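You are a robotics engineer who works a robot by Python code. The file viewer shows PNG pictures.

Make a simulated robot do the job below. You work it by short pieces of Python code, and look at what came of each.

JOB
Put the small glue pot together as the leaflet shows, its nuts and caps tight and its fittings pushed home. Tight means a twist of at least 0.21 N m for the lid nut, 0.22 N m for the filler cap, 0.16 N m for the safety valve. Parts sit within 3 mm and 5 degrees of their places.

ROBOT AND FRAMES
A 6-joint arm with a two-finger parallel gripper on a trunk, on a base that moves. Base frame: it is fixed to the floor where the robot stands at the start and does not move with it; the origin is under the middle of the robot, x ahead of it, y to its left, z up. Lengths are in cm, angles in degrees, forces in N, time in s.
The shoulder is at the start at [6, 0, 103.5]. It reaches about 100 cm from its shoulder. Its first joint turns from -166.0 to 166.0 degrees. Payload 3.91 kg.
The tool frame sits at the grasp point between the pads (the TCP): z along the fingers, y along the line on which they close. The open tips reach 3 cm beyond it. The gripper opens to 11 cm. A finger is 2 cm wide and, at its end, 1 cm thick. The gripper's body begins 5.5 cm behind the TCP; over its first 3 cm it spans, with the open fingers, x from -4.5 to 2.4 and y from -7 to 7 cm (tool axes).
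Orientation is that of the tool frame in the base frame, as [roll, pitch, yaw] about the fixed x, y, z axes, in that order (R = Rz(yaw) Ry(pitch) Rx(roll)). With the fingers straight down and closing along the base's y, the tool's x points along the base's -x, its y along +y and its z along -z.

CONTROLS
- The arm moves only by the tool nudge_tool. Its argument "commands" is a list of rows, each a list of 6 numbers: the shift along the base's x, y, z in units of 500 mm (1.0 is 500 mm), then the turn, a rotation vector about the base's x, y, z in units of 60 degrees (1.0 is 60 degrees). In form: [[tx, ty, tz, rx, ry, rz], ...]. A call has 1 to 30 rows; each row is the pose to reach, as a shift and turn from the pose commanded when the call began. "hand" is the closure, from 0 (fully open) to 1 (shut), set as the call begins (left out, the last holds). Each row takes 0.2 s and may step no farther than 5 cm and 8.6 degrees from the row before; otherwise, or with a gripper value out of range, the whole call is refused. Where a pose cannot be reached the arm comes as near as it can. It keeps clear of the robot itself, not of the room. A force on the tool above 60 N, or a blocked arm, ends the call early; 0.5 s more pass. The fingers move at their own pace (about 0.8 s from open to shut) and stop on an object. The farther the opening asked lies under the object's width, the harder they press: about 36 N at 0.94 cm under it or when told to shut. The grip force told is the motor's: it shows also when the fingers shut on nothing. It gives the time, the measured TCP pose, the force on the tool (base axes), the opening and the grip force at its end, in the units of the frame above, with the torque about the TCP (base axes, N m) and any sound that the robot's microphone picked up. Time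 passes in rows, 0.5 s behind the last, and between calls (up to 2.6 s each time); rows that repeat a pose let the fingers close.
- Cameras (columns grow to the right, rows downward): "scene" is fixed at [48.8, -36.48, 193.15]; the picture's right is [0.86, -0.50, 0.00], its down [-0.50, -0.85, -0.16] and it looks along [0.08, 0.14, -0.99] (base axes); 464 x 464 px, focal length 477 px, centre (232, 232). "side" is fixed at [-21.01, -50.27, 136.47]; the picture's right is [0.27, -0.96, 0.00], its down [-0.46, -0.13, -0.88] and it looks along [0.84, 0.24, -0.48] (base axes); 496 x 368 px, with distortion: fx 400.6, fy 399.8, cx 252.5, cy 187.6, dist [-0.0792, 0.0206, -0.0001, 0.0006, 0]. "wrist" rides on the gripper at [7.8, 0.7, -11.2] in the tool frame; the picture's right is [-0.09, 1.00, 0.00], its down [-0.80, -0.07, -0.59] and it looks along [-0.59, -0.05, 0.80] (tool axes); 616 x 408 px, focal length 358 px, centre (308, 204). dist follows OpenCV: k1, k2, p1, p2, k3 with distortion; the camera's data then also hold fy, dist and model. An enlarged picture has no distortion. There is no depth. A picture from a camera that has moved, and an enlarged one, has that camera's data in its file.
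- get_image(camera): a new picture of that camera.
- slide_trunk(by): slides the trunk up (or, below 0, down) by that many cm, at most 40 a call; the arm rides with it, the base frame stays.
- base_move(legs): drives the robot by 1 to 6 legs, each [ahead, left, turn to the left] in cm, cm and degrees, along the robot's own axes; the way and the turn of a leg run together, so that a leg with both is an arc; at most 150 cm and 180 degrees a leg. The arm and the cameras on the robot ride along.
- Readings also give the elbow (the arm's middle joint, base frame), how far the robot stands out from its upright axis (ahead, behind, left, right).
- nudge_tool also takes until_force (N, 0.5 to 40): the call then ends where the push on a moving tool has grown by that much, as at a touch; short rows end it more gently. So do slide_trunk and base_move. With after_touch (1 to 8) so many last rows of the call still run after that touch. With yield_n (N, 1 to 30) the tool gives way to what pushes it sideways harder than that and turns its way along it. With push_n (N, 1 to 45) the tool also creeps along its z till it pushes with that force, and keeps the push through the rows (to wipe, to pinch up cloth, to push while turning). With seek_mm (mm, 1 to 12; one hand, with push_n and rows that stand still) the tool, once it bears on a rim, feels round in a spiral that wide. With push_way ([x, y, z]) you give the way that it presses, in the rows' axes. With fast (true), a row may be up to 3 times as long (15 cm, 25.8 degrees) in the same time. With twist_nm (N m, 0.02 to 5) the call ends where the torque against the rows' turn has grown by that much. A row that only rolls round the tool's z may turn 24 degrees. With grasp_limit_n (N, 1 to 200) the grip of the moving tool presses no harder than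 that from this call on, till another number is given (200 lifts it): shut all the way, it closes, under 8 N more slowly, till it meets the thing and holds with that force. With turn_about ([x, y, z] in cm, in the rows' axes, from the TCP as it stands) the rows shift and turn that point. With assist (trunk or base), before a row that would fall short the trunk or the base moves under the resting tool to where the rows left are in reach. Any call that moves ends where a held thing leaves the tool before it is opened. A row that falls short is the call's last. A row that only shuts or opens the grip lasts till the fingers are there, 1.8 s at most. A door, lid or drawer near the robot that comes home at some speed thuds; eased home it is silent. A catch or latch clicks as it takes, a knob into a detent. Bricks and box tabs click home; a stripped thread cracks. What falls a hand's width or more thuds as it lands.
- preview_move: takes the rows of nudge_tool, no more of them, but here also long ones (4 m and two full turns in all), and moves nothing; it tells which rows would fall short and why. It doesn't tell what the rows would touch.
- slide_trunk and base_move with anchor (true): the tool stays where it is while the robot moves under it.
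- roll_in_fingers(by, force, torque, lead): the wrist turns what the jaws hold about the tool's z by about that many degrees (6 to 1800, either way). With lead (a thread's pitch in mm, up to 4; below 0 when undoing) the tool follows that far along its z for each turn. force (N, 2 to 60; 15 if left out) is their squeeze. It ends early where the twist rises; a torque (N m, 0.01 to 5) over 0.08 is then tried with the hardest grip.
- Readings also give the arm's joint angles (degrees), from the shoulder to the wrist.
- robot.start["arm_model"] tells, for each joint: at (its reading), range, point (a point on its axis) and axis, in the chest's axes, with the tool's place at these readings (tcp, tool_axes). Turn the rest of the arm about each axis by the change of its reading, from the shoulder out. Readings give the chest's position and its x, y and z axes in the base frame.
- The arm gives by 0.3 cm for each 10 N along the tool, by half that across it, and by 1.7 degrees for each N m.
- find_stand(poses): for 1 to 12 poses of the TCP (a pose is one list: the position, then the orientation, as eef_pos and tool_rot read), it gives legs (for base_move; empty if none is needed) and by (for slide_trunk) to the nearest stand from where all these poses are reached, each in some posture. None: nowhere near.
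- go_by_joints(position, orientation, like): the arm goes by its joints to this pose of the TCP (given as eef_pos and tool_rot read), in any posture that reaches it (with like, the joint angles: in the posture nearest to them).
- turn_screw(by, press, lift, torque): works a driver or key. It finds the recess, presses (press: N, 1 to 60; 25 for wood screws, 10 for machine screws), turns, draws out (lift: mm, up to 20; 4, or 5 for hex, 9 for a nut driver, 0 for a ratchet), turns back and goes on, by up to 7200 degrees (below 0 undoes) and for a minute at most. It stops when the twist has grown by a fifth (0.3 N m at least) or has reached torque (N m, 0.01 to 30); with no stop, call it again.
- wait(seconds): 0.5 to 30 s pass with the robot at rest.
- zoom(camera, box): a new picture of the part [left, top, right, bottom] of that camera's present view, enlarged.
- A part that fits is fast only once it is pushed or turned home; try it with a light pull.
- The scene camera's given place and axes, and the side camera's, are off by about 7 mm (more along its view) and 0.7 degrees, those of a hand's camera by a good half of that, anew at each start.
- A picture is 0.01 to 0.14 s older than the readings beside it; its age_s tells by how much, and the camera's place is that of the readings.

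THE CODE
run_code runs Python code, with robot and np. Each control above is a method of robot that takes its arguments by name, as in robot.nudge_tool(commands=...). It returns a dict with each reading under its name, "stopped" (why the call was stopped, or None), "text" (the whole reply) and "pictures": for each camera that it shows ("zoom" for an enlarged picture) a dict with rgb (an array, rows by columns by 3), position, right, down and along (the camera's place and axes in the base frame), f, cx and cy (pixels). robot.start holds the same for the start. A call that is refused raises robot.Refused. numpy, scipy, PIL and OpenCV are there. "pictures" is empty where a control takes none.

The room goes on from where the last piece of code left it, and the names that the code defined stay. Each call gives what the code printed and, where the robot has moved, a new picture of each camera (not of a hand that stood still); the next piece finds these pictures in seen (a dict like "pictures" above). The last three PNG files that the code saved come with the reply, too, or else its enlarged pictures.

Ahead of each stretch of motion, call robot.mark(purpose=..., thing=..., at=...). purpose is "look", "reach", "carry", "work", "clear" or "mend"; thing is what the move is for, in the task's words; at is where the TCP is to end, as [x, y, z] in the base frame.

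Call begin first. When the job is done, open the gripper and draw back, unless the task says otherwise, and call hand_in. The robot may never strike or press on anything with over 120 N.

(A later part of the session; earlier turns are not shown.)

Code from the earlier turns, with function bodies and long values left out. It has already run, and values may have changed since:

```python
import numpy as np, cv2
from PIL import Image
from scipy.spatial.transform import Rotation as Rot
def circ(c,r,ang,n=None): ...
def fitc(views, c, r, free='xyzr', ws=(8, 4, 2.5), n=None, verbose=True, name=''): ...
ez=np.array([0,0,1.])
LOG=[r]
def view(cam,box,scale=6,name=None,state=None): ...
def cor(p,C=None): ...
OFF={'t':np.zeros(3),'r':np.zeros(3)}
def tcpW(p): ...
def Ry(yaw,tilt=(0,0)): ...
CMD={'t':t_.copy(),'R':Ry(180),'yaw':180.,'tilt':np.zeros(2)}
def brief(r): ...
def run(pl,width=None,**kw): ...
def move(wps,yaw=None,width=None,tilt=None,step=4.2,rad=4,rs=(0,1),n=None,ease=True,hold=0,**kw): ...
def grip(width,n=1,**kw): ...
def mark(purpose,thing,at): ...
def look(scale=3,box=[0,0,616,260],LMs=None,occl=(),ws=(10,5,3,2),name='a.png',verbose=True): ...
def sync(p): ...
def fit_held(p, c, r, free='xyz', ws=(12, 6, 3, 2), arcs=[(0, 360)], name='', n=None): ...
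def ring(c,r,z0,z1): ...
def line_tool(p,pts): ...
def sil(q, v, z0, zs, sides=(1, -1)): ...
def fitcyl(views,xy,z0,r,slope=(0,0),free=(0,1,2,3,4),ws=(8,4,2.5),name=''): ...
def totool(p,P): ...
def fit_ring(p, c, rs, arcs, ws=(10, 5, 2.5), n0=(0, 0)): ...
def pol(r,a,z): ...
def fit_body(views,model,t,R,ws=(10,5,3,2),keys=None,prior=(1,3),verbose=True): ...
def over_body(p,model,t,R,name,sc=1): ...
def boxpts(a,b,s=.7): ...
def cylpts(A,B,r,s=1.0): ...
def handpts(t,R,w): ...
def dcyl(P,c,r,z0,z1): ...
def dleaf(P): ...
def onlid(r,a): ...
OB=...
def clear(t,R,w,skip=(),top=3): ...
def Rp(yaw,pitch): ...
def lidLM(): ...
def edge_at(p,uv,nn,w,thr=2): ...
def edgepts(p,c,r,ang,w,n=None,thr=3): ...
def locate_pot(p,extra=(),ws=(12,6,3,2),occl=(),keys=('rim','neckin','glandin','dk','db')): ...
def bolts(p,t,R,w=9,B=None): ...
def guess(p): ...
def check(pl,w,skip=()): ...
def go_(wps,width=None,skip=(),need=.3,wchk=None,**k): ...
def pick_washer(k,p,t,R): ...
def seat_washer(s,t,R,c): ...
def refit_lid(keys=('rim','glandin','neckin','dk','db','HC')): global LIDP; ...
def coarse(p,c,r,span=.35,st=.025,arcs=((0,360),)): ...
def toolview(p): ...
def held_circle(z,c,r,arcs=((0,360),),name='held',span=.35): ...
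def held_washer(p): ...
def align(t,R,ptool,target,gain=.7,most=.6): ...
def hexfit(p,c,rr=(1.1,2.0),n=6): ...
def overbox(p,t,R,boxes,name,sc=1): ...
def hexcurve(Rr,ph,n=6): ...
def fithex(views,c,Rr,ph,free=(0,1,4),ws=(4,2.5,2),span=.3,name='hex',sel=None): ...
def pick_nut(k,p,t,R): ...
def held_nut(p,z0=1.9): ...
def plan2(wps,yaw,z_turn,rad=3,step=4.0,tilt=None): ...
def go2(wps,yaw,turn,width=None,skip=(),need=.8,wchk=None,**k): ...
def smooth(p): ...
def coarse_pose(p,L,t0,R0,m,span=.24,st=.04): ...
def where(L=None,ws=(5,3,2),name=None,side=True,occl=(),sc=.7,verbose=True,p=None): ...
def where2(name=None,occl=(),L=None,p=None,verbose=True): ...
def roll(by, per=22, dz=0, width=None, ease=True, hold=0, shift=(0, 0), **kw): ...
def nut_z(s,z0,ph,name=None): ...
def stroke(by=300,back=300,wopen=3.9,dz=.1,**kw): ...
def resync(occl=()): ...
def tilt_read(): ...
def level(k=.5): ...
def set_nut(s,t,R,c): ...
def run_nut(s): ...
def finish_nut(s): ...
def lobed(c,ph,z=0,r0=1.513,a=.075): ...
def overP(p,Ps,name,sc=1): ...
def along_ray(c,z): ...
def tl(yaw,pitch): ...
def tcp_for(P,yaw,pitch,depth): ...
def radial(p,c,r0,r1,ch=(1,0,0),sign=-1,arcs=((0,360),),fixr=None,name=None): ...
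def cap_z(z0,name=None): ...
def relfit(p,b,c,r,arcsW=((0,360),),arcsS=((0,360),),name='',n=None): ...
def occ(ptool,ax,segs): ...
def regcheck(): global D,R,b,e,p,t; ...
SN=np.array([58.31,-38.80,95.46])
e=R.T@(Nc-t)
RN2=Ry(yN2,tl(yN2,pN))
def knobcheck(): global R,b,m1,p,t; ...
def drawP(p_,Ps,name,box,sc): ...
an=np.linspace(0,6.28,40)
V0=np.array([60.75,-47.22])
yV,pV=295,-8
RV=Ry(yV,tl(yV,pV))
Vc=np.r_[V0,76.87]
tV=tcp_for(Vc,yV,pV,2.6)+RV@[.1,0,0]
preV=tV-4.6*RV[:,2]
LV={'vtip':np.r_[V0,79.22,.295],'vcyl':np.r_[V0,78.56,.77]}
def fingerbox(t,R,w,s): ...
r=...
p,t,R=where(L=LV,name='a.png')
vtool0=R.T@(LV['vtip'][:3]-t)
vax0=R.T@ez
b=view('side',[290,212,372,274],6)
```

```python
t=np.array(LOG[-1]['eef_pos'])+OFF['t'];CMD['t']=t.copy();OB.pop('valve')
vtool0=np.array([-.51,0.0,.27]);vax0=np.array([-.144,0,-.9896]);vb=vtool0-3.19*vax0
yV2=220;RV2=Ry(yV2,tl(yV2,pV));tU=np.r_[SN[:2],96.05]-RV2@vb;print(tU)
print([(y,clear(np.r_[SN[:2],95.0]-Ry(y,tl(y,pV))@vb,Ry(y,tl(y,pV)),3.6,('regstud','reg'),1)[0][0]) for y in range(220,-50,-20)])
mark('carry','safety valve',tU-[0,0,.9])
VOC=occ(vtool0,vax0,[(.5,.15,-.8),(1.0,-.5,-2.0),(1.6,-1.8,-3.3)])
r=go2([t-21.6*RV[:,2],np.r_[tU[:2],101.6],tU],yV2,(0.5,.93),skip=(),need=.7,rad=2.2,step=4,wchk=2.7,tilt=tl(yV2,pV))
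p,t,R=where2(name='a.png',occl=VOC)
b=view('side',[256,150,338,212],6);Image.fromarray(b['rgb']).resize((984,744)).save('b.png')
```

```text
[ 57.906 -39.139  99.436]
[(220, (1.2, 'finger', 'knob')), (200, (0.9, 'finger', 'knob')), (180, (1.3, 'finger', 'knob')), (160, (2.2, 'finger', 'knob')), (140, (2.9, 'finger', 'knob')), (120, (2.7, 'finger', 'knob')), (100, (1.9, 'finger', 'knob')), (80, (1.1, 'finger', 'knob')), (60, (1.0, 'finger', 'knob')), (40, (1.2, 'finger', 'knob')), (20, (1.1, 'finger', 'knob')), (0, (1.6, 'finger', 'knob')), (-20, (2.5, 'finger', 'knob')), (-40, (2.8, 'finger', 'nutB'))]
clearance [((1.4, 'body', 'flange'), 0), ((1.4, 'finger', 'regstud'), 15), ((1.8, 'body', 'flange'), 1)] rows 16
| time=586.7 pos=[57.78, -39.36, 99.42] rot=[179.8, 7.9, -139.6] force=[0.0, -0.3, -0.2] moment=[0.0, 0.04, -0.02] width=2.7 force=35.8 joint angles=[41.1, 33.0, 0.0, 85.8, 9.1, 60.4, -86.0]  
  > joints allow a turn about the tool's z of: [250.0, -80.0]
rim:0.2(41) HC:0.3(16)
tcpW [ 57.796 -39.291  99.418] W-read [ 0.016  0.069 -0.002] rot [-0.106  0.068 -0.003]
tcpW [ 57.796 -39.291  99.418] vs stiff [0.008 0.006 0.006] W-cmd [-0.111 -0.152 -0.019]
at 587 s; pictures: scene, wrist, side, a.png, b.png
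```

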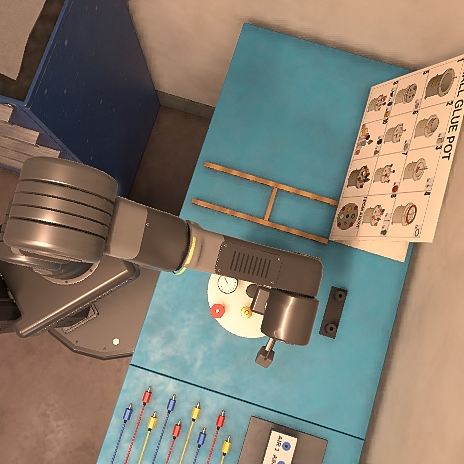

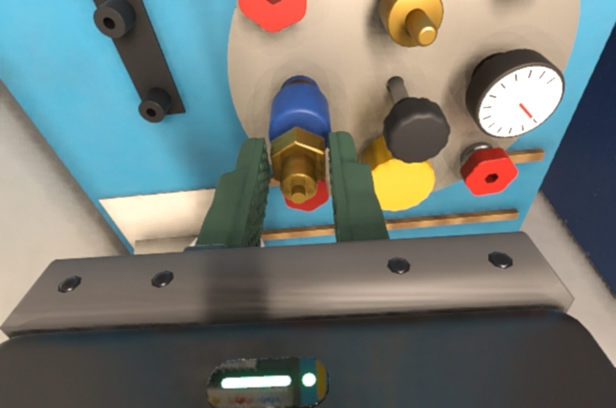

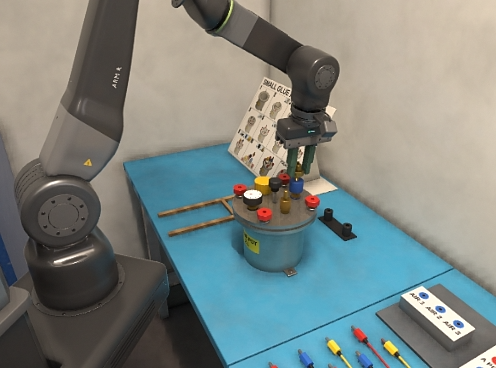

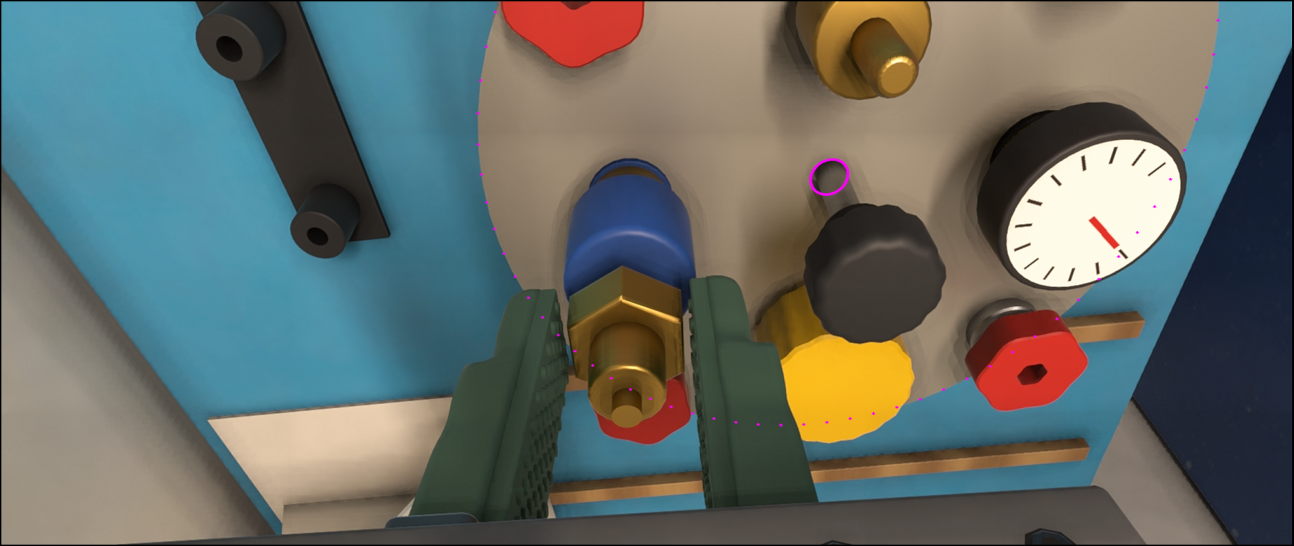

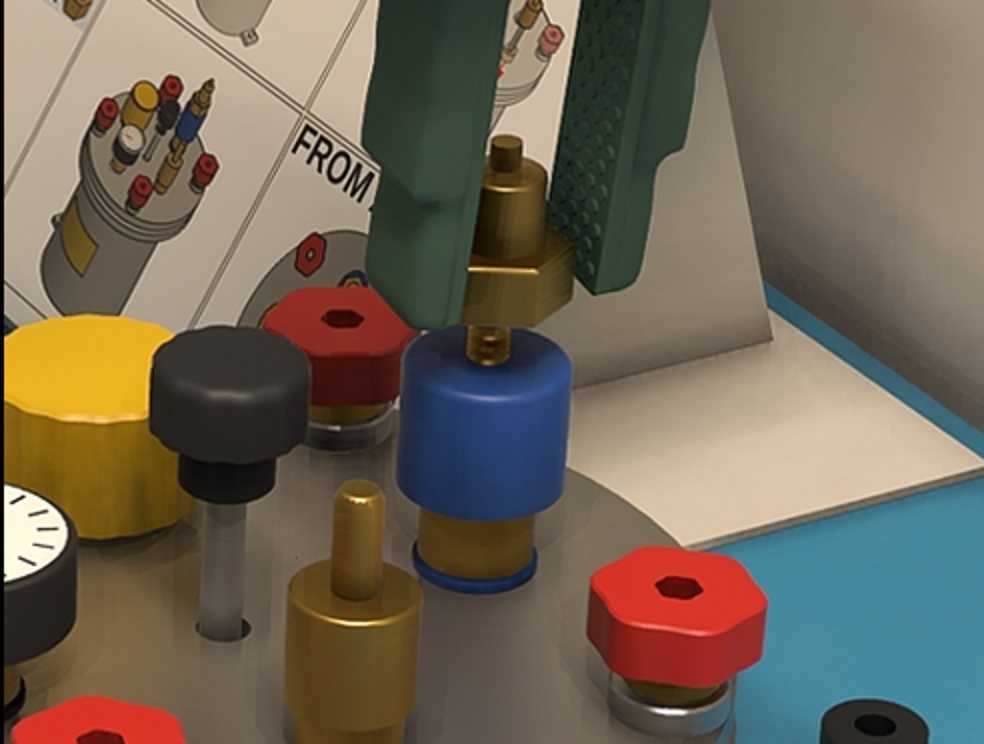

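```python
a=view('wrist',[245,60,355,215],6);a['pose']=p['pose']
d0=t+R@vtool0;print('pred tip',d0,'axis',R@vax0,'mouth',t+R@vb)
D=relfit(a,b,d0,.295,name='tip')
C2=fitc([(a,-60,140),(b,200,330)],D[:3]-[0,0,.66],.77,'xyz',(4,2.5),name='cyl top')
cv_=fitcyl([(a,D[2]-1.7,D[2]-1.0),(b,D[2]-1.7,D[2]-.9,(1,)),],D[:2],D[2]-1.3,.79,free=(0,1,4),ws=(4,2.5),name='valve cyl')
cv2_=fitcyl([(a,D[2]-1.7,D[2]-1.0),(b,D[2]-1.7,D[2]-.9,(-1,)),],D[:2],D[2]-1.3,.79,free=(0,1,4),ws=(4,2.5),name='valve cyl')
rg=fitcyl([(a,92.4,94.2),(b,92.4,94.2)],SN[:2],94.2,1.6,free=(0,1,4),ws=(4,2.5),name='reg body')
hx=fithex([a],np.r_[D[:2],D[2]-1.97],1.33,40,free=(0,1,3,4),span=0)
Ps=[circ(D[:3],.295,an),circ(C2[:3],.77,an),hexcurve(1.38,40)[0]+D[:3]-[0,0,3.19],hexcurve(1.33,40)[0]+D[:3]-[0,0,1.97],circ(np.r_[SN[:2],94.5],1.6,an),circ(SN,.3,an)]
drawP(a,Ps,'a.png',(0,0,660,930),1);drawP(b,Ps,'b.png',(160,40,340,310),3.5);
```

```text
pred tip [ 58.208 -38.939  99.219] axis [0.008 0.004 1.   ] mouth [ 58.181 -38.95   96.029]
tip wrist [58.217, -38.927, 99.219, 0.295] med 0.14 inl 0.99 n 117
tip side [58.067, -38.911, 99.219, 0.295] med 0.07 inl 0.91 n 99
tip both [58.295, -38.873, 99.118, 0.295] med 0.34 inl 0.95 n 215
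cyl top [58.279, -38.881, 98.522, 0.77] med 0.43 inl 0.82 n 76
valve cyl [58.322, -38.848, 0.0, 0.0, 0.803] med 0.32 inl 0.95 n 63
valve cyl [58.082, -39.015, 0.0, 0.0, 0.784] med 0.32 inl 0.94 n 69
reg body [58.316, -38.796, 0.0, 0.0, 1.595] med 0.18 inl 0.90 n 97
hex [58.298, -38.878, 97.148, 1.325, 39.513] med 0.09 n 21
at 587 s; pictures: a.png, b.png
```

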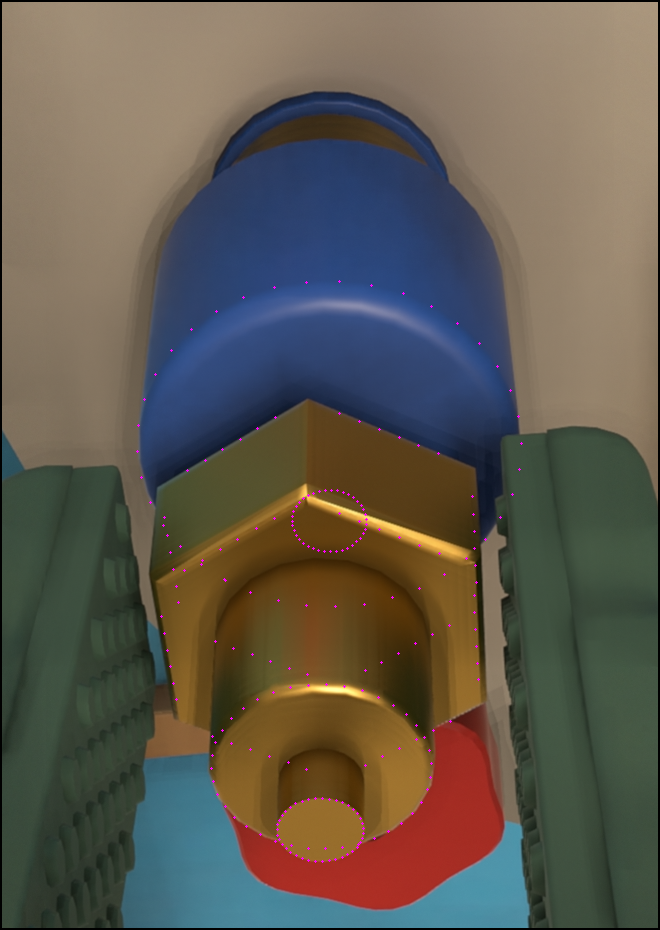

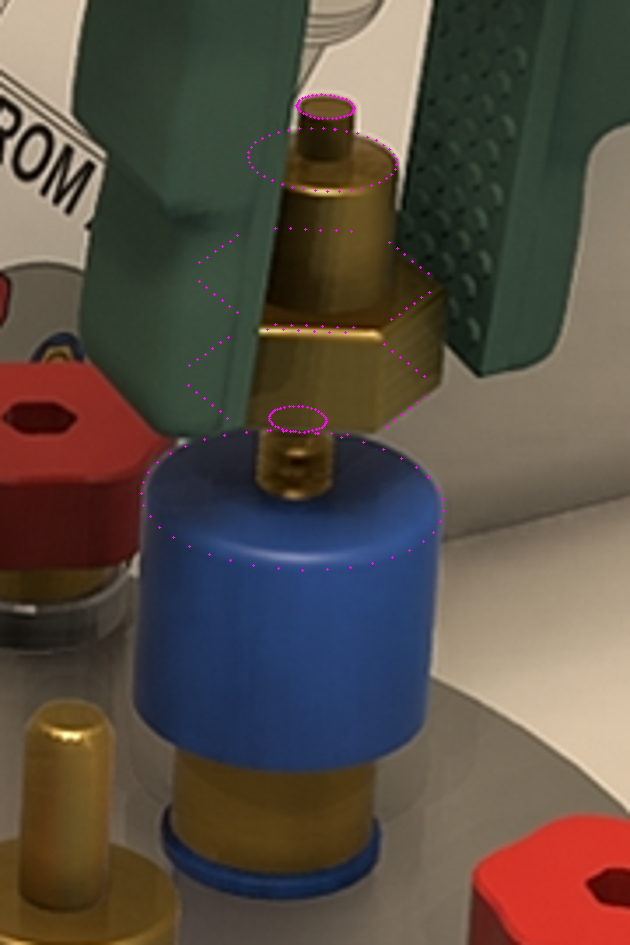

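```python
SN[:2]=[58.314,-38.797]
vtool0=R.T@(np.array([58.292,-38.878,99.12])-t);vax0=R.T@ez;vb=vtool0-3.19*vax0;print(vtool0,vax0)
VOC=occ(vtool0,vax0,[(.5,.15,-.8),(1.0,-.5,-2.0),(1.6,-1.8,-3.3)])
CMD['t']=t.copy()
r=move([t+[.015,.05,-.3]],n=2,ease=False)
def valvecheck(draw=True):
    global p,t,R,a,b,D,e,rg
    p,t,R=where2(occl=VOC);CMD['t']=t.copy()
    a=view('wrist',[245,60,355,215],6);a['pose']=p['pose'];b=view('side',[256,150,338,212],6)
    d0=t+R@vtool0;print('pred tip',d0,'axis',R@vax0)
    D=fitc([a,b],d0,.295,'xyz',(3,2),name='tip')
    rg=fitcyl([(a,92.4,93.9),(b,92.4,94.2)],SN[:2],94.2,1.6,free=(0,1,4),ws=(4,2.5),name='reg body')
    e=(SN[:2]+rg[:2])/2-(D[:2]+d0[:2])/2;print('misfit',e,'mouth z',D[2]-3.19)
    y_=CMD['yaw']
    Ps=[circ(D[:3],.295,an),hexcurve(1.38,y_)[0]+D[:3]-[0,0,3.19],hexcurve(1.33,y_)[0]+D[:3]-[0,0,1.97],circ(np.r_[SN[:2],94.5],1.6,an),circ(SN,.3,an)]
    if draw: Image.fromarray(np.hstack([drawP(a,Ps,None,(0,0,660,930),1),drawP(b,Ps,None,(160,40,340,350),3)])).save('a.png')
valvecheck()
```

```text
[-0.599 -0.008  0.382] [-0.135  0.003 -0.991]
| time=587.4 pos=[57.76, -39.33, 98.94] rot=[179.8, 7.9, -139.6] force=[-0.5, 0.7, -1.4] moment=[0.01, -0.02, 0.03] width=2.7 force=36.4 joint angles=[41.1, 33.2, 0.0, 86.0, 9.2, 60.1, -86.1]  
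  > joints allow a turn about the tool's z of: [250.0, -80.0]
rim:0.2(40) HC:0.3(16)
tcpW [ 57.816 -39.253  99.124] W-read [0.056 0.077 0.184] rot [-0.096  0.05  -0.003]
tcpW [ 57.816 -39.253  99.124] vs stiff [0.005 0.004 0.01 ] W-cmd [ 0.006 -0.012  0.007]
pred tip [ 58.313 -38.84   98.827] axis [-0. -0.  1.]
tip [58.311, -38.841, 98.833, 0.295] med 0.31 inl 0.96 n 218
reg body [58.321, -38.793, 0.0, 0.0, 1.598] med 0.18 inl 0.86 n 98
misfit [0.005 0.045] mouth z 95.64314637744029
at 587 s; pictures: scene, wrist, side, a.png
```

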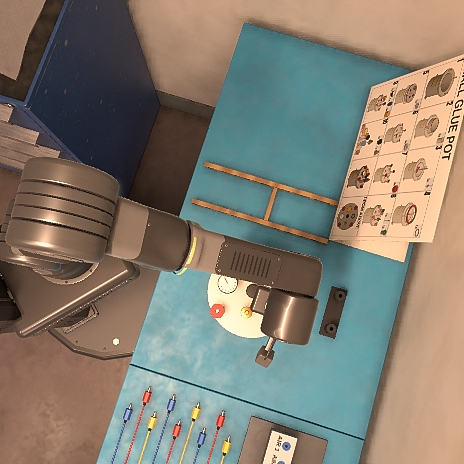

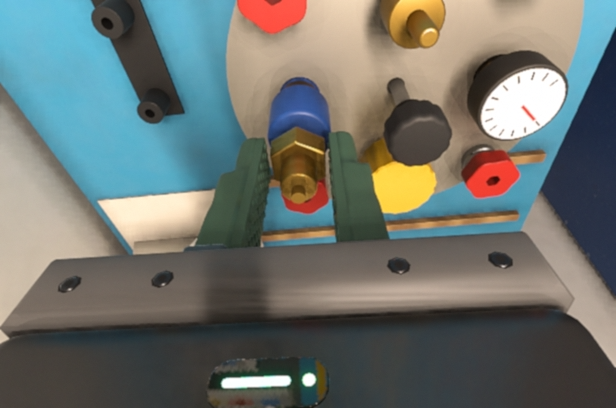

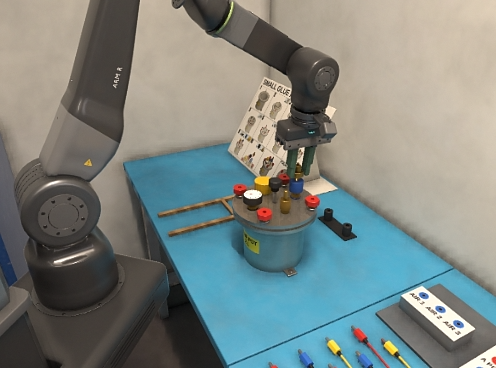

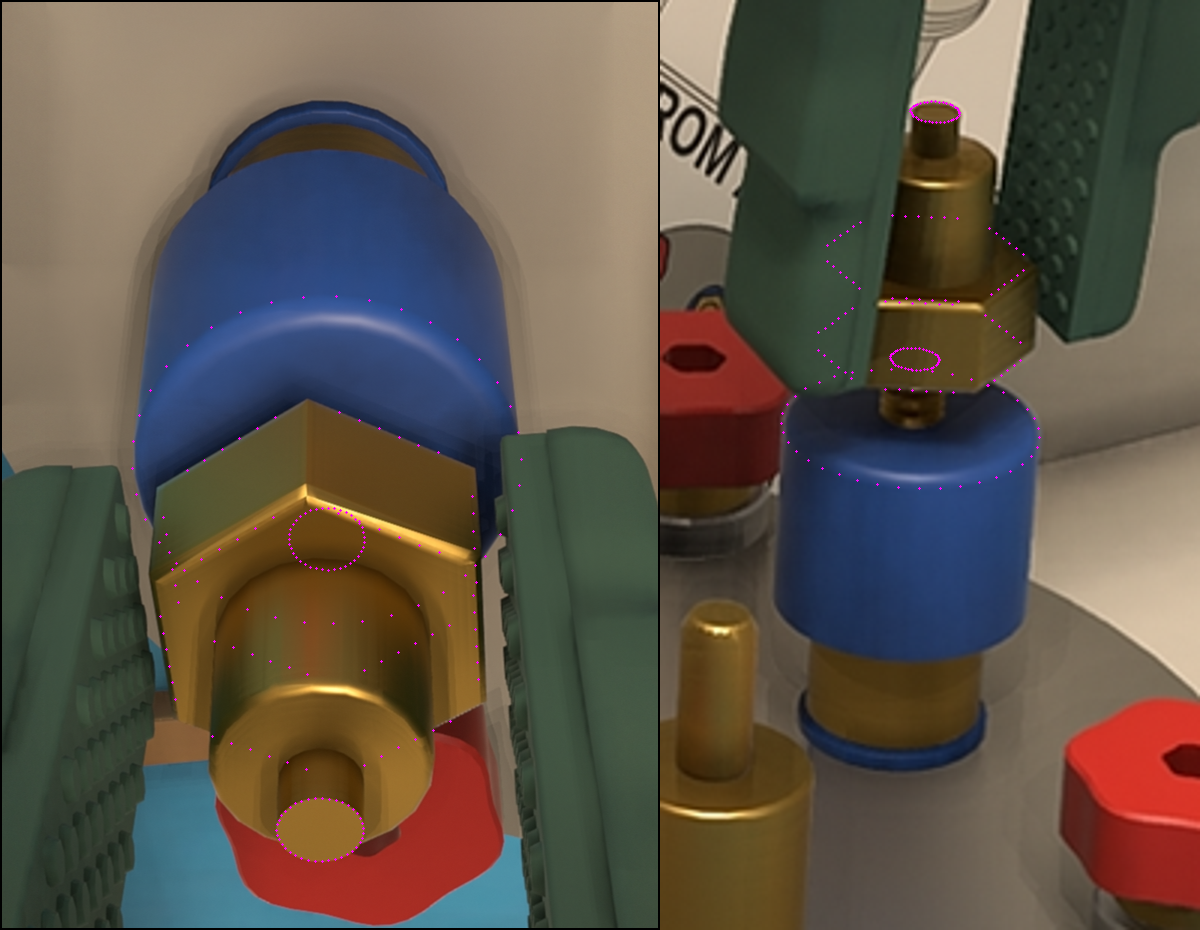

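```python
r=move([t+[.005,.04,-.1],t+[.005,.04,-.85]],n=9,rad=.05,ease=False,until_force=2.5)
valvecheck()
```

```text
| time=588.8 pos=[57.71, -39.22, 98.67] rot=[179.8, 7.8, -139.6] force=[-1.0, -1.8, -1.5] moment=[-0.04, 0.05, -0.02] width=2.7 force=36.5 joint angles=[40.8, 33.5, 0.0, 86.1, 9.1, 59.6, -85.8] STOP: stopped in row 4: the force on the tool changed by as much as was asked; the commanded pose now lies on the row's line, as far along as the tool got
  > joints allow a turn about the tool's z of: [250.0, -80.0]
  > stopped in row 4: the force on the tool changed by as much as was asked; the commanded pose now lies on the row's line, as far along as the tool got
rim:0.2(39) HC:0.3(17)
tcpW [ 57.912 -39.177  98.843] W-read [0.202 0.043 0.173] rot [-0.119  0.057 -0.002]
tcpW [ 57.912 -39.177  98.843] vs stiff [0.006 0.006 0.008] W-cmd [ 0.072 -0.107  0.053]
pred tip [ 58.409 -38.764  98.544] axis [0.001 0.001 1.   ]
tip [58.406, -38.765, 98.552, 0.295] med 0.24 inl 0.98 n 212
reg body [58.328, -38.791, 0.0, 0.0, 1.599] med 0.16 inl 0.86 n 98
misfit [-0.086 -0.03 ] mouth z 95.36165971309126
at 589 s; pictures: scene, wrist, side, a.png
```

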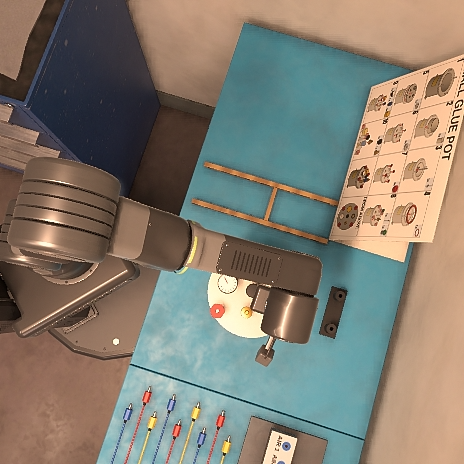

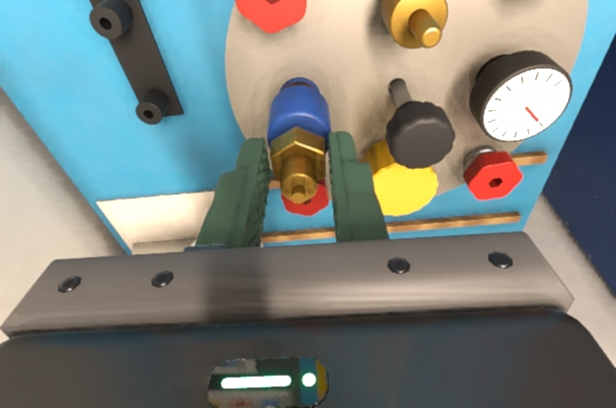

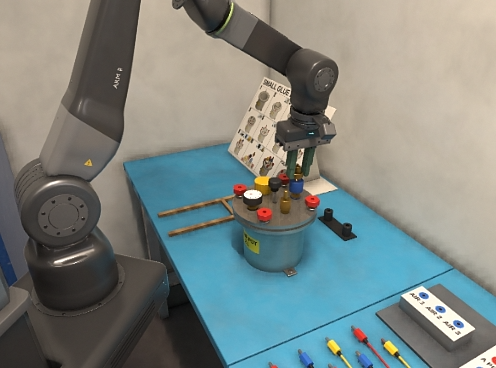

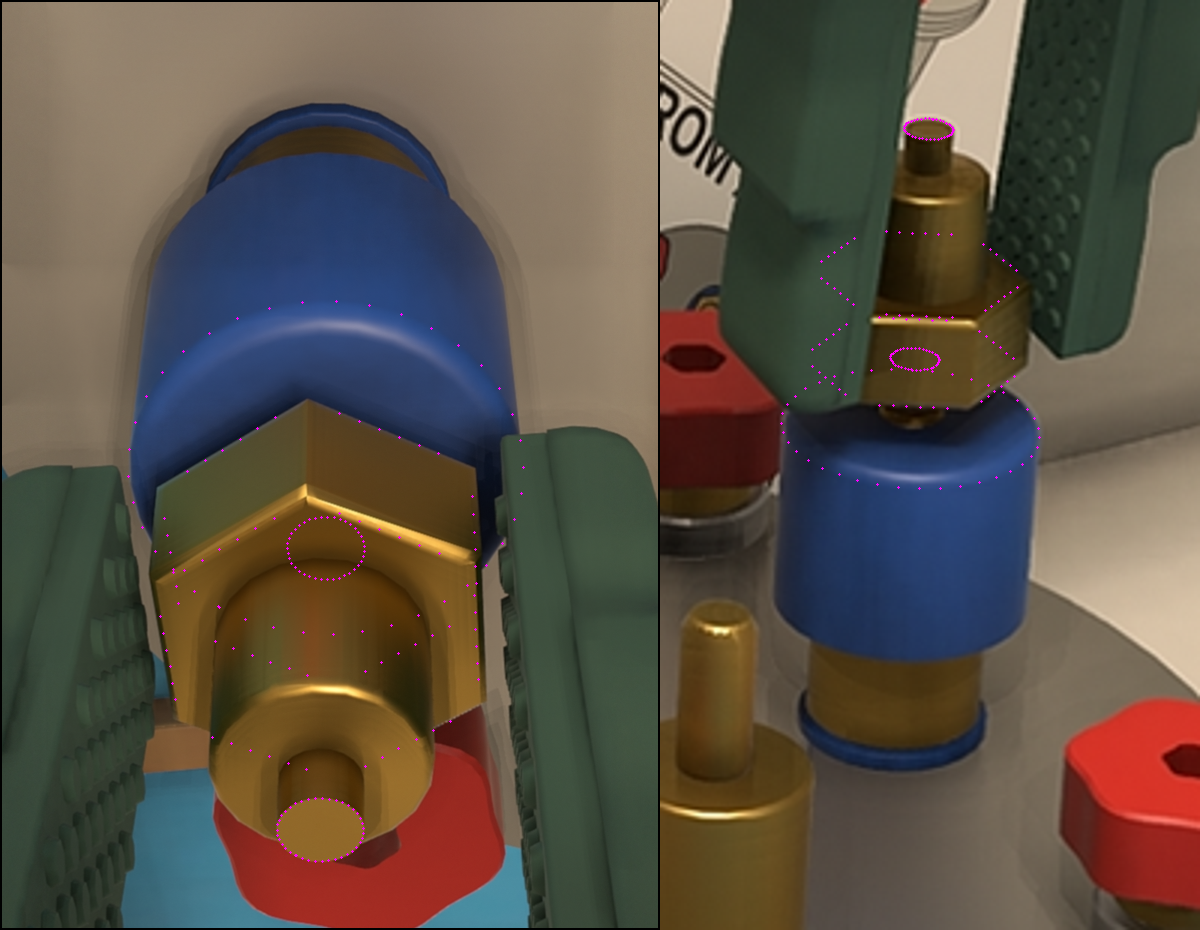

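```python
CMD.pop('lost',None)
r=move([t+[-.045,-.02,-.05],t+[-.045,-.02,-.6]],n=7,rad=.03,ease=False,until_force=3.5)
valvecheck()
```

```text
| time=590.6 pos=[57.77, -39.27, 98.43] rot=[179.9, 7.9, -139.6] force=[-0.9, -1.4, -0.6] moment=[-0.05, 0.03, -0.03] width=2.7 force=36.3 joint angles=[40.9, 33.7, 0.0, 86.4, 9.2, 59.1, -86.0] STOP: stopped in row 7: the force on the tool changed by as much as was asked; the commanded pose now lies on the row's line, as far along as the tool got
  > joints allow a turn about the tool's z of: [250.0, -80.0]
  > stopped in row 7: the force on the tool changed by as much as was asked; the commanded pose now lies on the row's line, as far along as the tool got
rim:0.2(41) HC:0.3(17)
tcpW [ 57.84  -39.192  98.566] W-read [0.07  0.078 0.136] rot [-0.123  0.105 -0.002]
tcpW [ 57.84  -39.192  98.566] vs stiff [0.012 0.008 0.006] W-cmd [-0.06  -0.072  0.016]
pred tip [ 58.337 -38.779  98.268] axis [-0.     0.002  1.   ]
tip [58.32, -38.783, 98.245, 0.295] med 0.31 inl 0.96 n 217
reg body [58.322, -38.792, 0.0, 0.0, 1.598] med 0.19 inl 0.85 n 98
misfit [-0.011 -0.014] mouth z 95.05503295800106
at 591 s; pictures: scene, wrist, side, a.png
```

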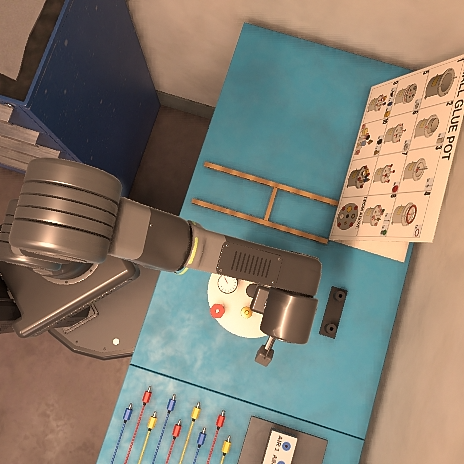

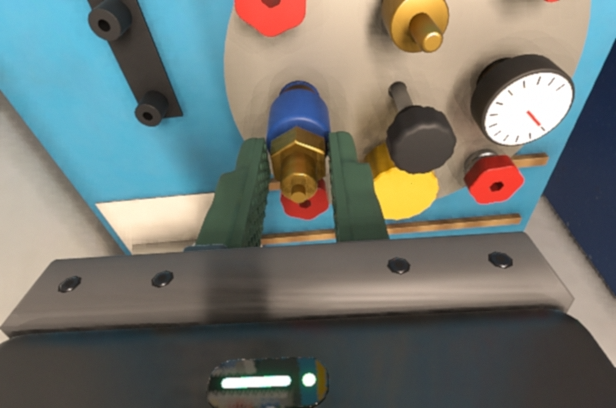

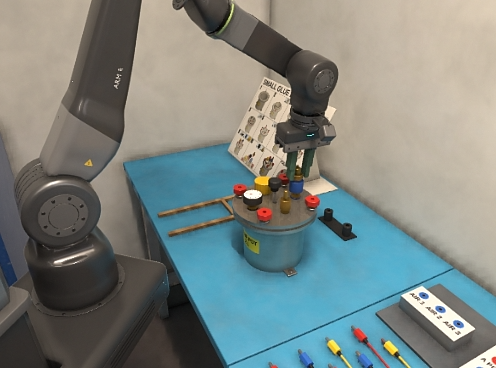

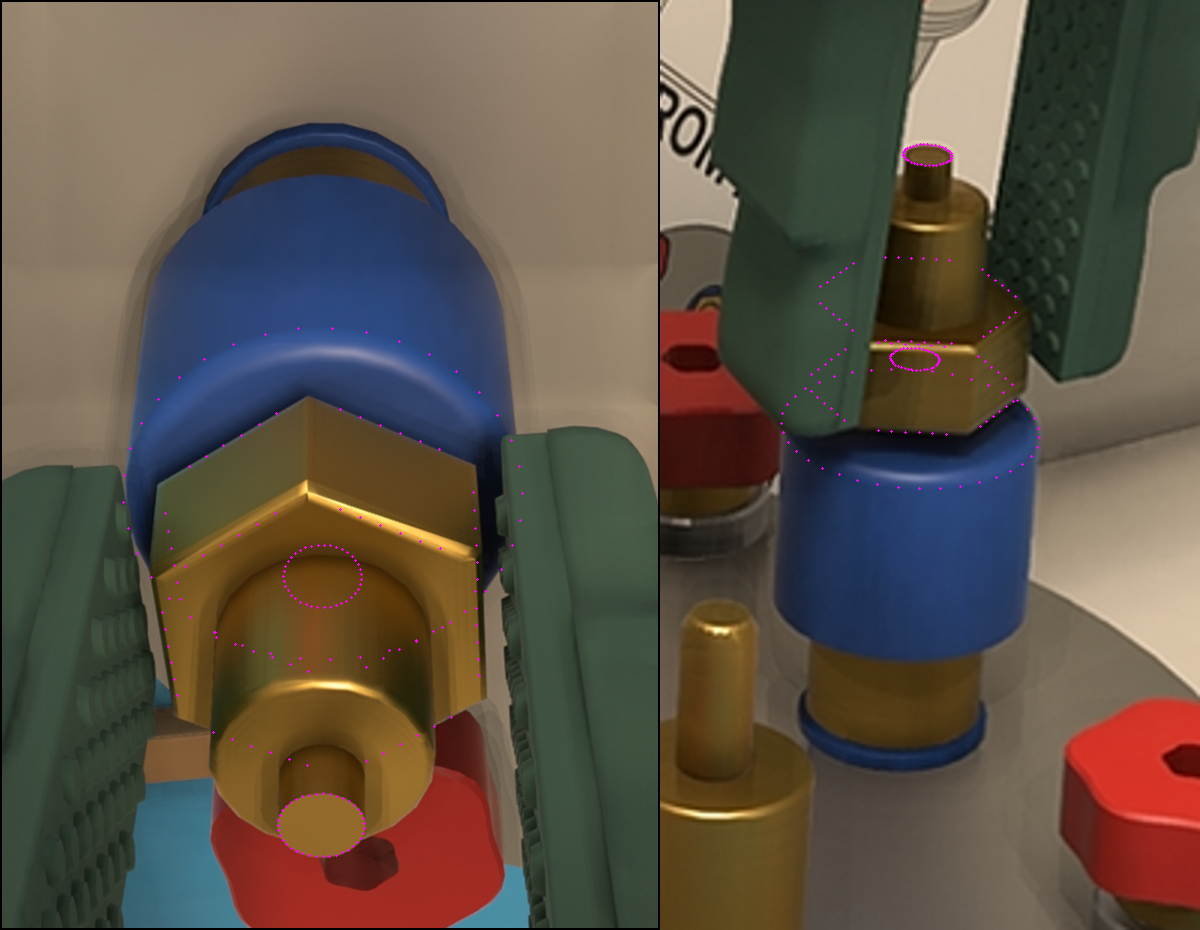

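```python
def cone(by,c,dz,per=8,**kw):
    N=int(np.ceil(abs(by)/per));t0=CMD['t'].copy();rows=[]
    for u in np.arange(1,N+1)/N:
        q=np.r_[c[:2],0]+Rot.from_euler('z',-by*u,degrees=True).apply(t0-np.r_[c[:2],0])+[0,0,dz*u]
        rows.append([*map(float,(q-t0)/50),0.,0.,float(-by*u/60)])
    assert robot.preview_move(commands=rows)['text'].startswith('every')
    r=robot.nudge_tool(commands=rows,**kw);LOG.append(r);brief(r)
    if not r['stopped']:
        CMD['t']=q;CMD['yaw']-=by;CMD['tilt']=tl(CMD['yaw'],pV);CMD['R']=Ry(CMD['yaw'],CMD['tilt'])
    return r
CMD.pop('lost',None)
mark('work','safety valve',np.r_[SN[:2],98.2])
r=cone(96,SN,-.08,twist_nm=.12)
p,t,R=where2(occl=VOC)
a=view('wrist',[245,60,355,215],6);a['pose']=p['pose'];b=view('side',[256,150,338,212],6)
D=fitc([a],t+R@vtool0,.295,'xy',(3,2),name='tip');print(t+R@vtool0)
Image.fromarray(np.hstack([drawP(a,[],None,(0,0,660,930),1),drawP(b,[],None,(160,40,340,350),3)])).save('a.png')
```

```text
| time=593.3 pos=[57.74, -38.52, 98.24] rot=[-180.0, 8.4, 124.0] force=[-0.9, -6.5, 2.0] moment=[-0.04, -0.02, 0.0] width=2.7 force=36.1 joint angles=[35.3, 30.5, 0.0, 94.5, -4.1, 47.1, 23.2]  
  > joints allow a turn about the tool's z of: [150.0, -190.0]
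rim:0.1(39)
tcpW [ 57.923 -38.273  98.512] W-read [0.183 0.247 0.272] rot [ 0.005  0.002 -0.002]
tcpW [ 57.923 -38.273  98.512] vs stiff [-0.001  0.003  0.002] W-cmd [-0.049  0.012  0.026]
tip [58.267, -38.787, 98.221, 0.295] med 0.28 inl 0.99 n 116
[ 58.279 -38.815  98.221]
at 593 s; pictures: scene, wrist, side, a.png
```

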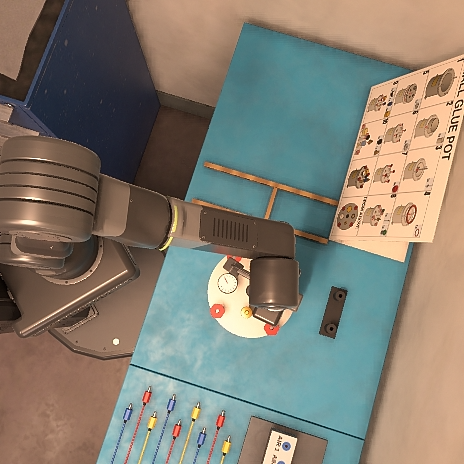

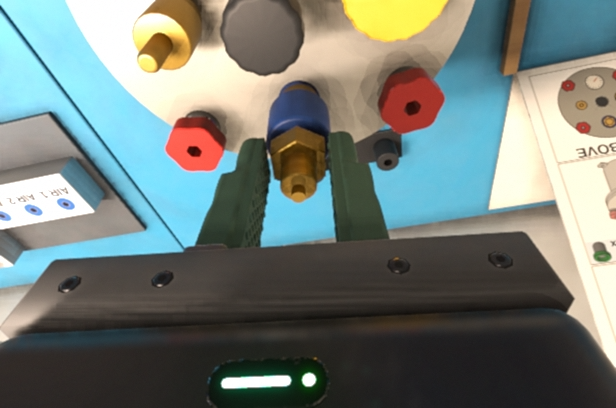

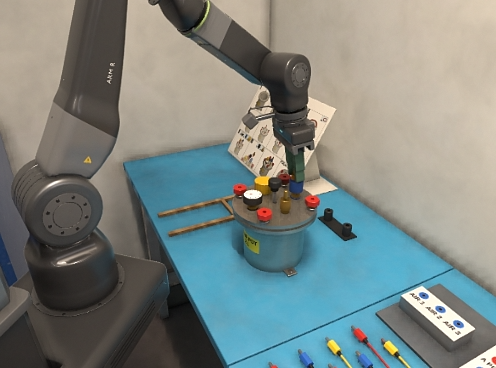

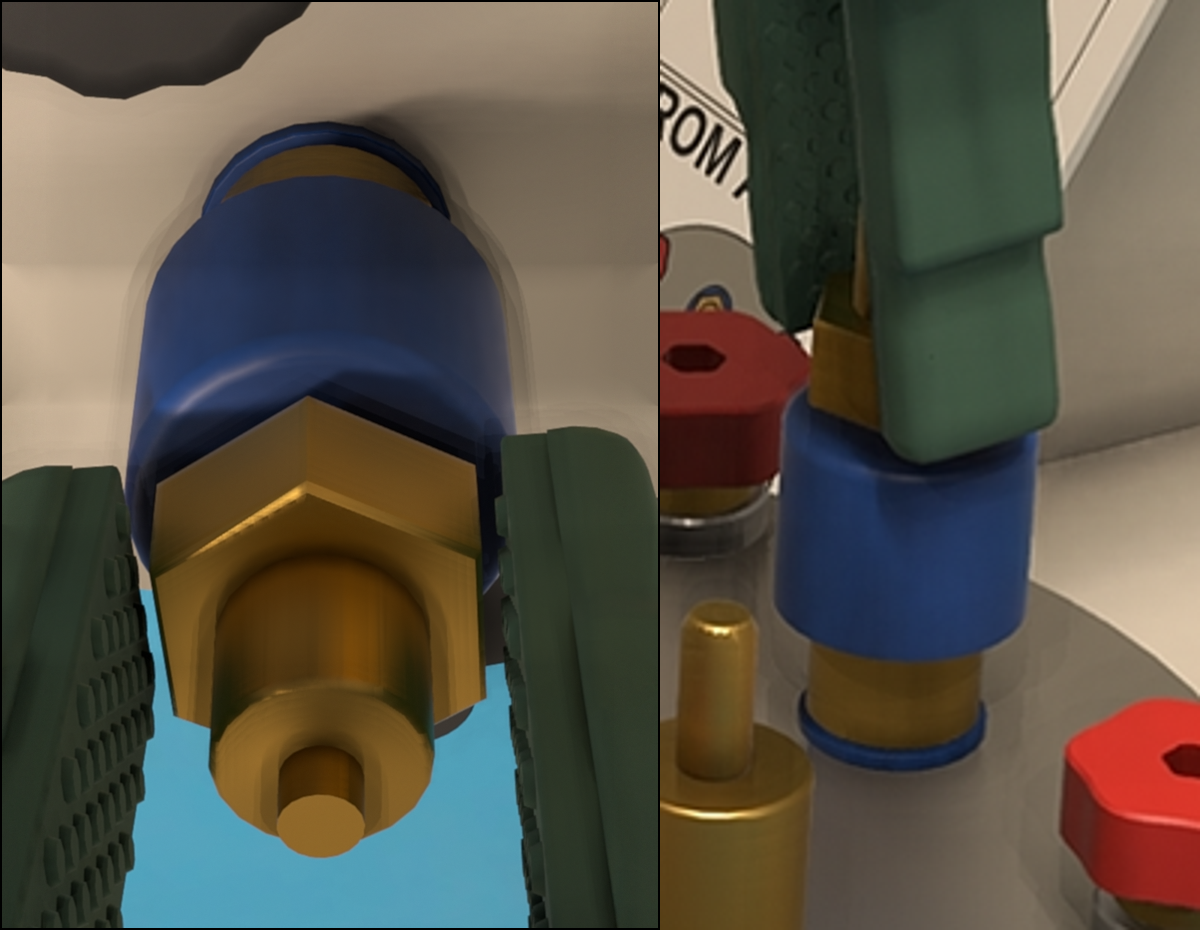

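```python
grip(3.6)
p,t,R=where2(occl=VOC,verbose=False);CMD['t']=t.copy()
tq=np.r_[SN[:2],98.42];y0=CMD['yaw']
pl=[((t+tq)/2,y0+4,tl(y0+4,pV/2)),(tq,y0+10,np.zeros(2))]+[(tq,y,np.zeros(2)) for y in np.linspace(y0+10,y0+179.5,9)[1:]]
try:
    r=run(pl)
except robot.Refused as ex:
    print('refused',ex);r=run(pl[:2]);r=roll(-169.5,per=24)
p,t,R=where2(name='b.png',verbose=True)
print('off axis',t[:2]-SN[:2],t[2],tilt_read())
a=view('wrist',[245,60,355,215],6);a['pose']=p['pose'];b=view('side',[256,150,338,212],6)
D=fitc([a,b],np.r_[SN[:2],98.2],.295,'z',(6,3,2),name='tip')
Image.fromarray(np.hstack([drawP(a,[circ(D[:3],.295,an)],None,(0,0,660,930),1),drawP(b,[circ(D[:3],.295,an)],None,(160,40,340,350),3)])).save('a.png')
```

```text
| time=594.6 pos=[57.8, -38.45, 98.42] rot=[-180.0, 8.3, 123.9] force=[0.2, 0.3, 0.9] moment=[0.0, 0.0, -0.02] width=3.6 force=0.0 joint angles=[35.3, 30.5, 0.0, 94.4, -4.1, 47.3, 23.3]  
  > mean force: [-0.86, -1.84, -0.3]
  > joints allow a turn about the tool's z of: [150.0, -190.0]
tcpW [ 57.976 -38.189  98.539] vs stiff [-0.003  0.007  0.005] W-cmd [0.005 0.096 0.053]
| time=597.1 pos=[58.2, -38.96, 98.11] rot=[-179.9, 0.3, -56.1] force=[-0.6, 0.3, 0.6] moment=[0.02, -0.01, -0.01] width=3.6 force=0.1 joint angles=[37.0, 34.2, 0.0, 87.4, 0.1, 58.5, -161.0]  
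  > joints allow a turn about the tool's z of: [330.0, -10.0]
rim:0.2(72) HC:0.4(11)
tcpW [ 58.389 -38.934  98.282] W-read [0.189 0.026 0.172] rot [-0.106 -0.001 -0.003]
tcpW [ 58.389 -38.934  98.282] vs stiff [0.002 0.01  0.004] W-cmd [ 0.075 -0.137 -0.138]
off axis [ 0.075 -0.137] 98.28161570308241 [0.305 0.084]
tip [58.314, -38.797, 98.203, 0.295] med 0.33 inl 0.88 n 90
at 597 s; pictures: scene, wrist, side, b.png, a.png
```

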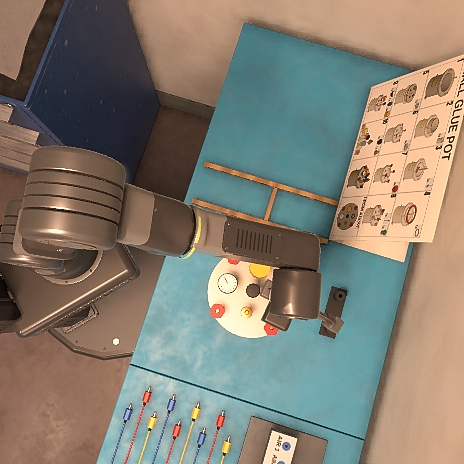

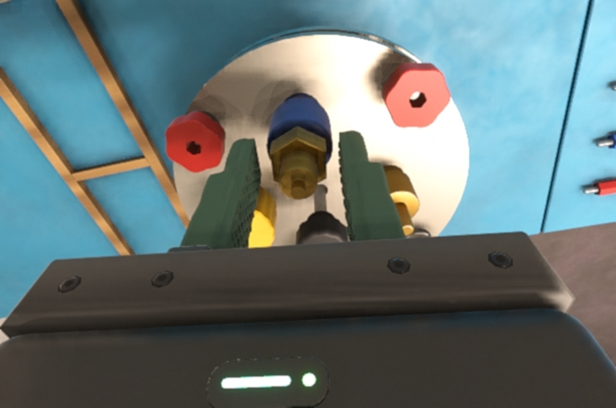

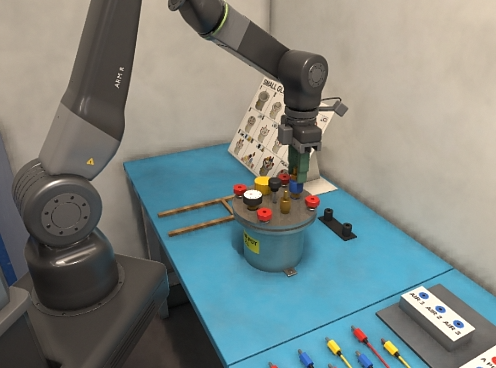

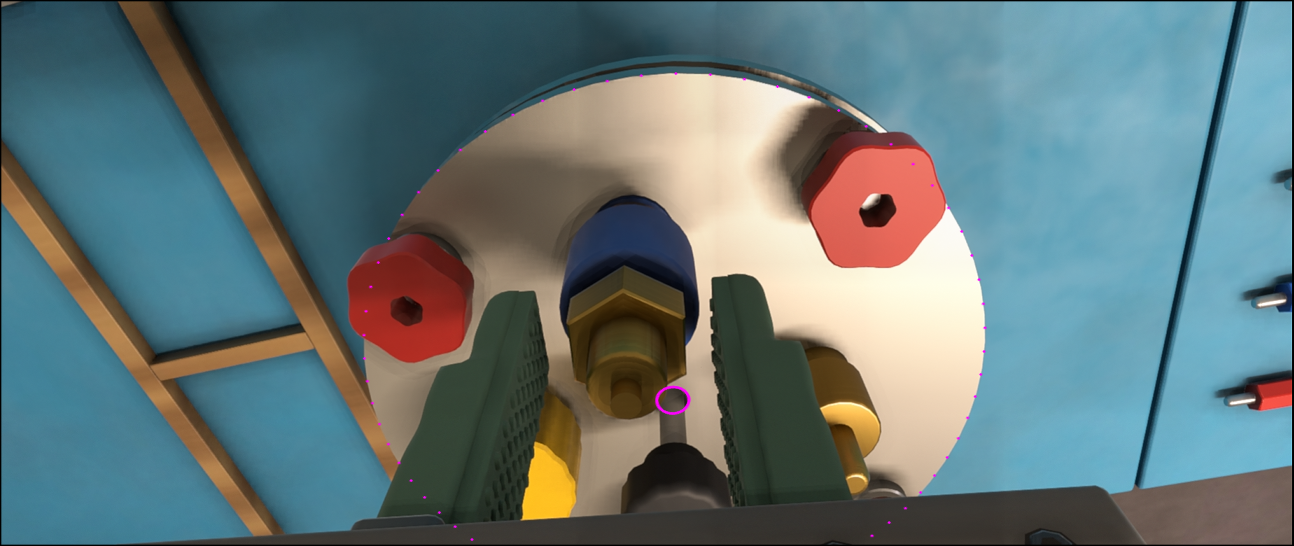

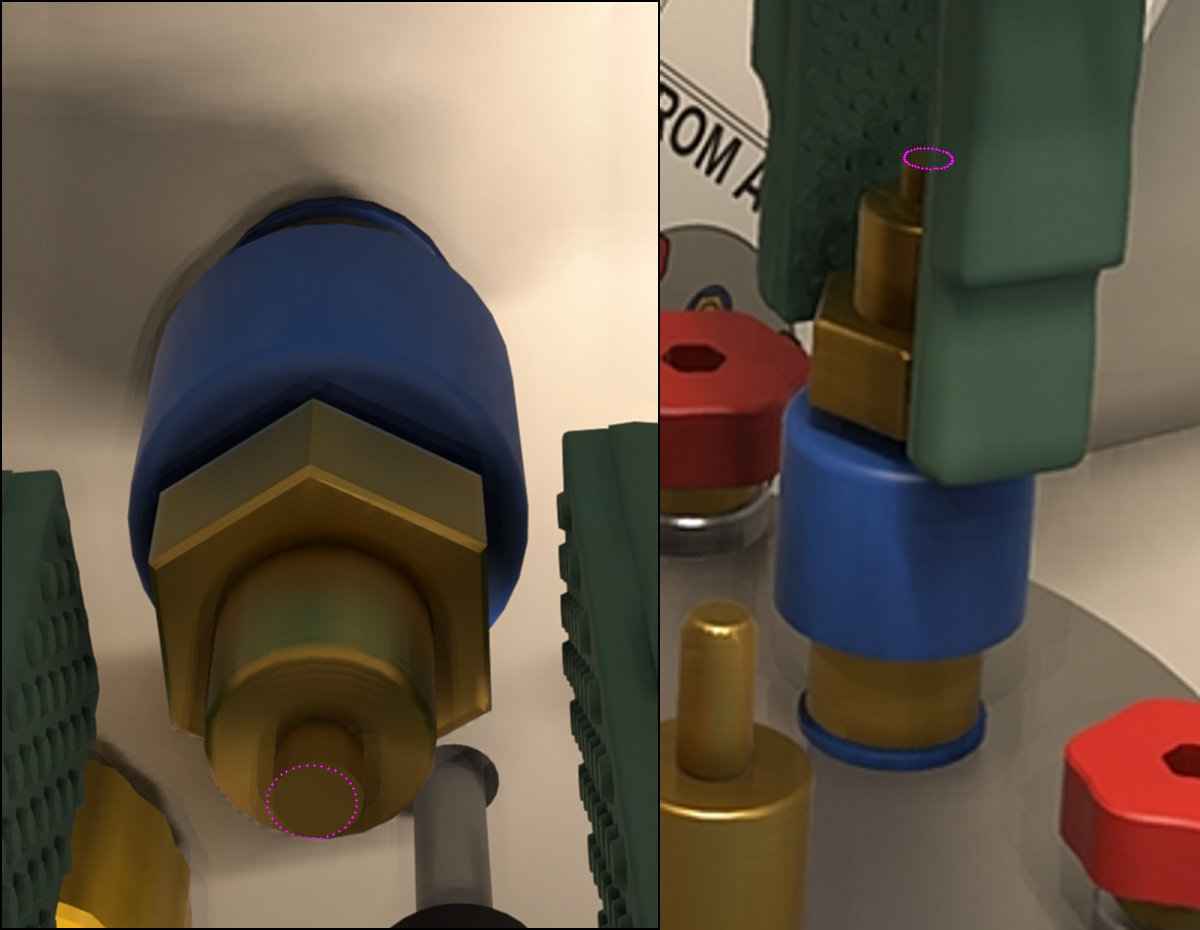

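```python
CMD['t']=t.copy()
r=move([t+[-.045,.08,.04]],n=1,ease=False)
def vstate(name='a.png',z0=98.1):
    global p,t,R,a,b,D
    p,t,R=where2(verbose=False);CMD['t']=t.copy();CMD.pop('lost',None)
    a=view('wrist',[245,60,355,215],6);a['pose']=p['pose'];b=view('side',[256,150,338,212],6)
    print('off axis',t[:2]-SN[:2],'z',t[2],'tilt',tilt_read())
    zs=np.arange(z0-.35,z0+.25,.01);sm=smooth(b);q=cor(b);G=sm.mean(-1);aa=np.linspace(0,6.28,40)
    try: D=fitc([b],np.r_[SN[:2],z0],.295,'z',(6,3,2),name='tip side')
    except Exception as ex: D=np.r_[SN[:2],z0,.295];print(ex)
    Image.fromarray(np.hstack([drawP(a,[circ(D[:3],.295,an)],None,(0,0,660,930),1),drawP(b,[circ(D[:3],.295,an),hexcurve(1.38,CMD['yaw'])[0]+D[:3]-[0,0,3.19]],None,(160,40,340,350),3)])).save(name)
vstate(z0=98.2)
if np.linalg.norm(t[:2]-SN[:2])<.08:
    r=grip(0)
    r=roll(300,per=22,dz=-.11,twist_nm=.1)
    vstate(z0=98.1)
```

```text
| time=597.7 pos=[58.04, -38.85, 98.22] rot=[-179.9, 0.3, -56.2] force=[0.6, -0.5, 0.5] moment=[-0.02, 0.03, 0.02] width=3.6 force=0.1 joint angles=[36.9, 34.0, 0.0, 87.6, 0.1, 58.4, -160.7]  
  > joints allow a turn about the tool's z of: [330.0, -10.0]
tcpW [ 58.307 -38.811  98.349] vs stiff [-0.006  0.009  0.008] W-cmd [-0.037  0.042  0.027]
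off axis [-0.007 -0.014] z 98.34892651032683 tilt [0.305 0.084]
tip side [58.314, -38.797, 98.202, 0.295] med 0.24 inl 0.89 n 35
| time=598.5 pos=[58.0, -38.78, 98.24] rot=[-179.9, 0.3, -56.2] force=[0.4, 0.2, 0.5] moment=[-0.02, -0.01, 0.02] width=2.7 force=35.6 joint angles=[37.0, 34.1, 0.0, 87.6, 0.1, 58.5, -160.8]  
  > mean force: [0.11, 0.16, 0.02]
  > joints allow a turn about the tool's z of: [330.0, -10.0]
| time=601.9 pos=[57.99, -38.94, 98.05] rot=[179.7, 0.3, 3.5] force=[-2.5, -3.6, -0.9] moment=[0.01, 0.07, 0.0] width=2.7 force=36.4 joint angles=[36.7, 34.1, 0.0, 87.9, -0.4, 58.0, 140.1]  
  > joints allow a turn about the tool's z of: [30.0, -310.0]
tcpW [ 58.326 -38.782  98.183] vs stiff [-0.014 -0.005 -0.005] W-cmd [ 0.019  0.029 -0.056]
off axis [0.012 0.015] z 98.18258891182252 tilt [-0.318  0.281]
tip side [58.314, -38.797, 98.101, 0.295] med 0.09 inl 0.97 n 109
at 602 s; pictures: scene, wrist, side, a.png
```

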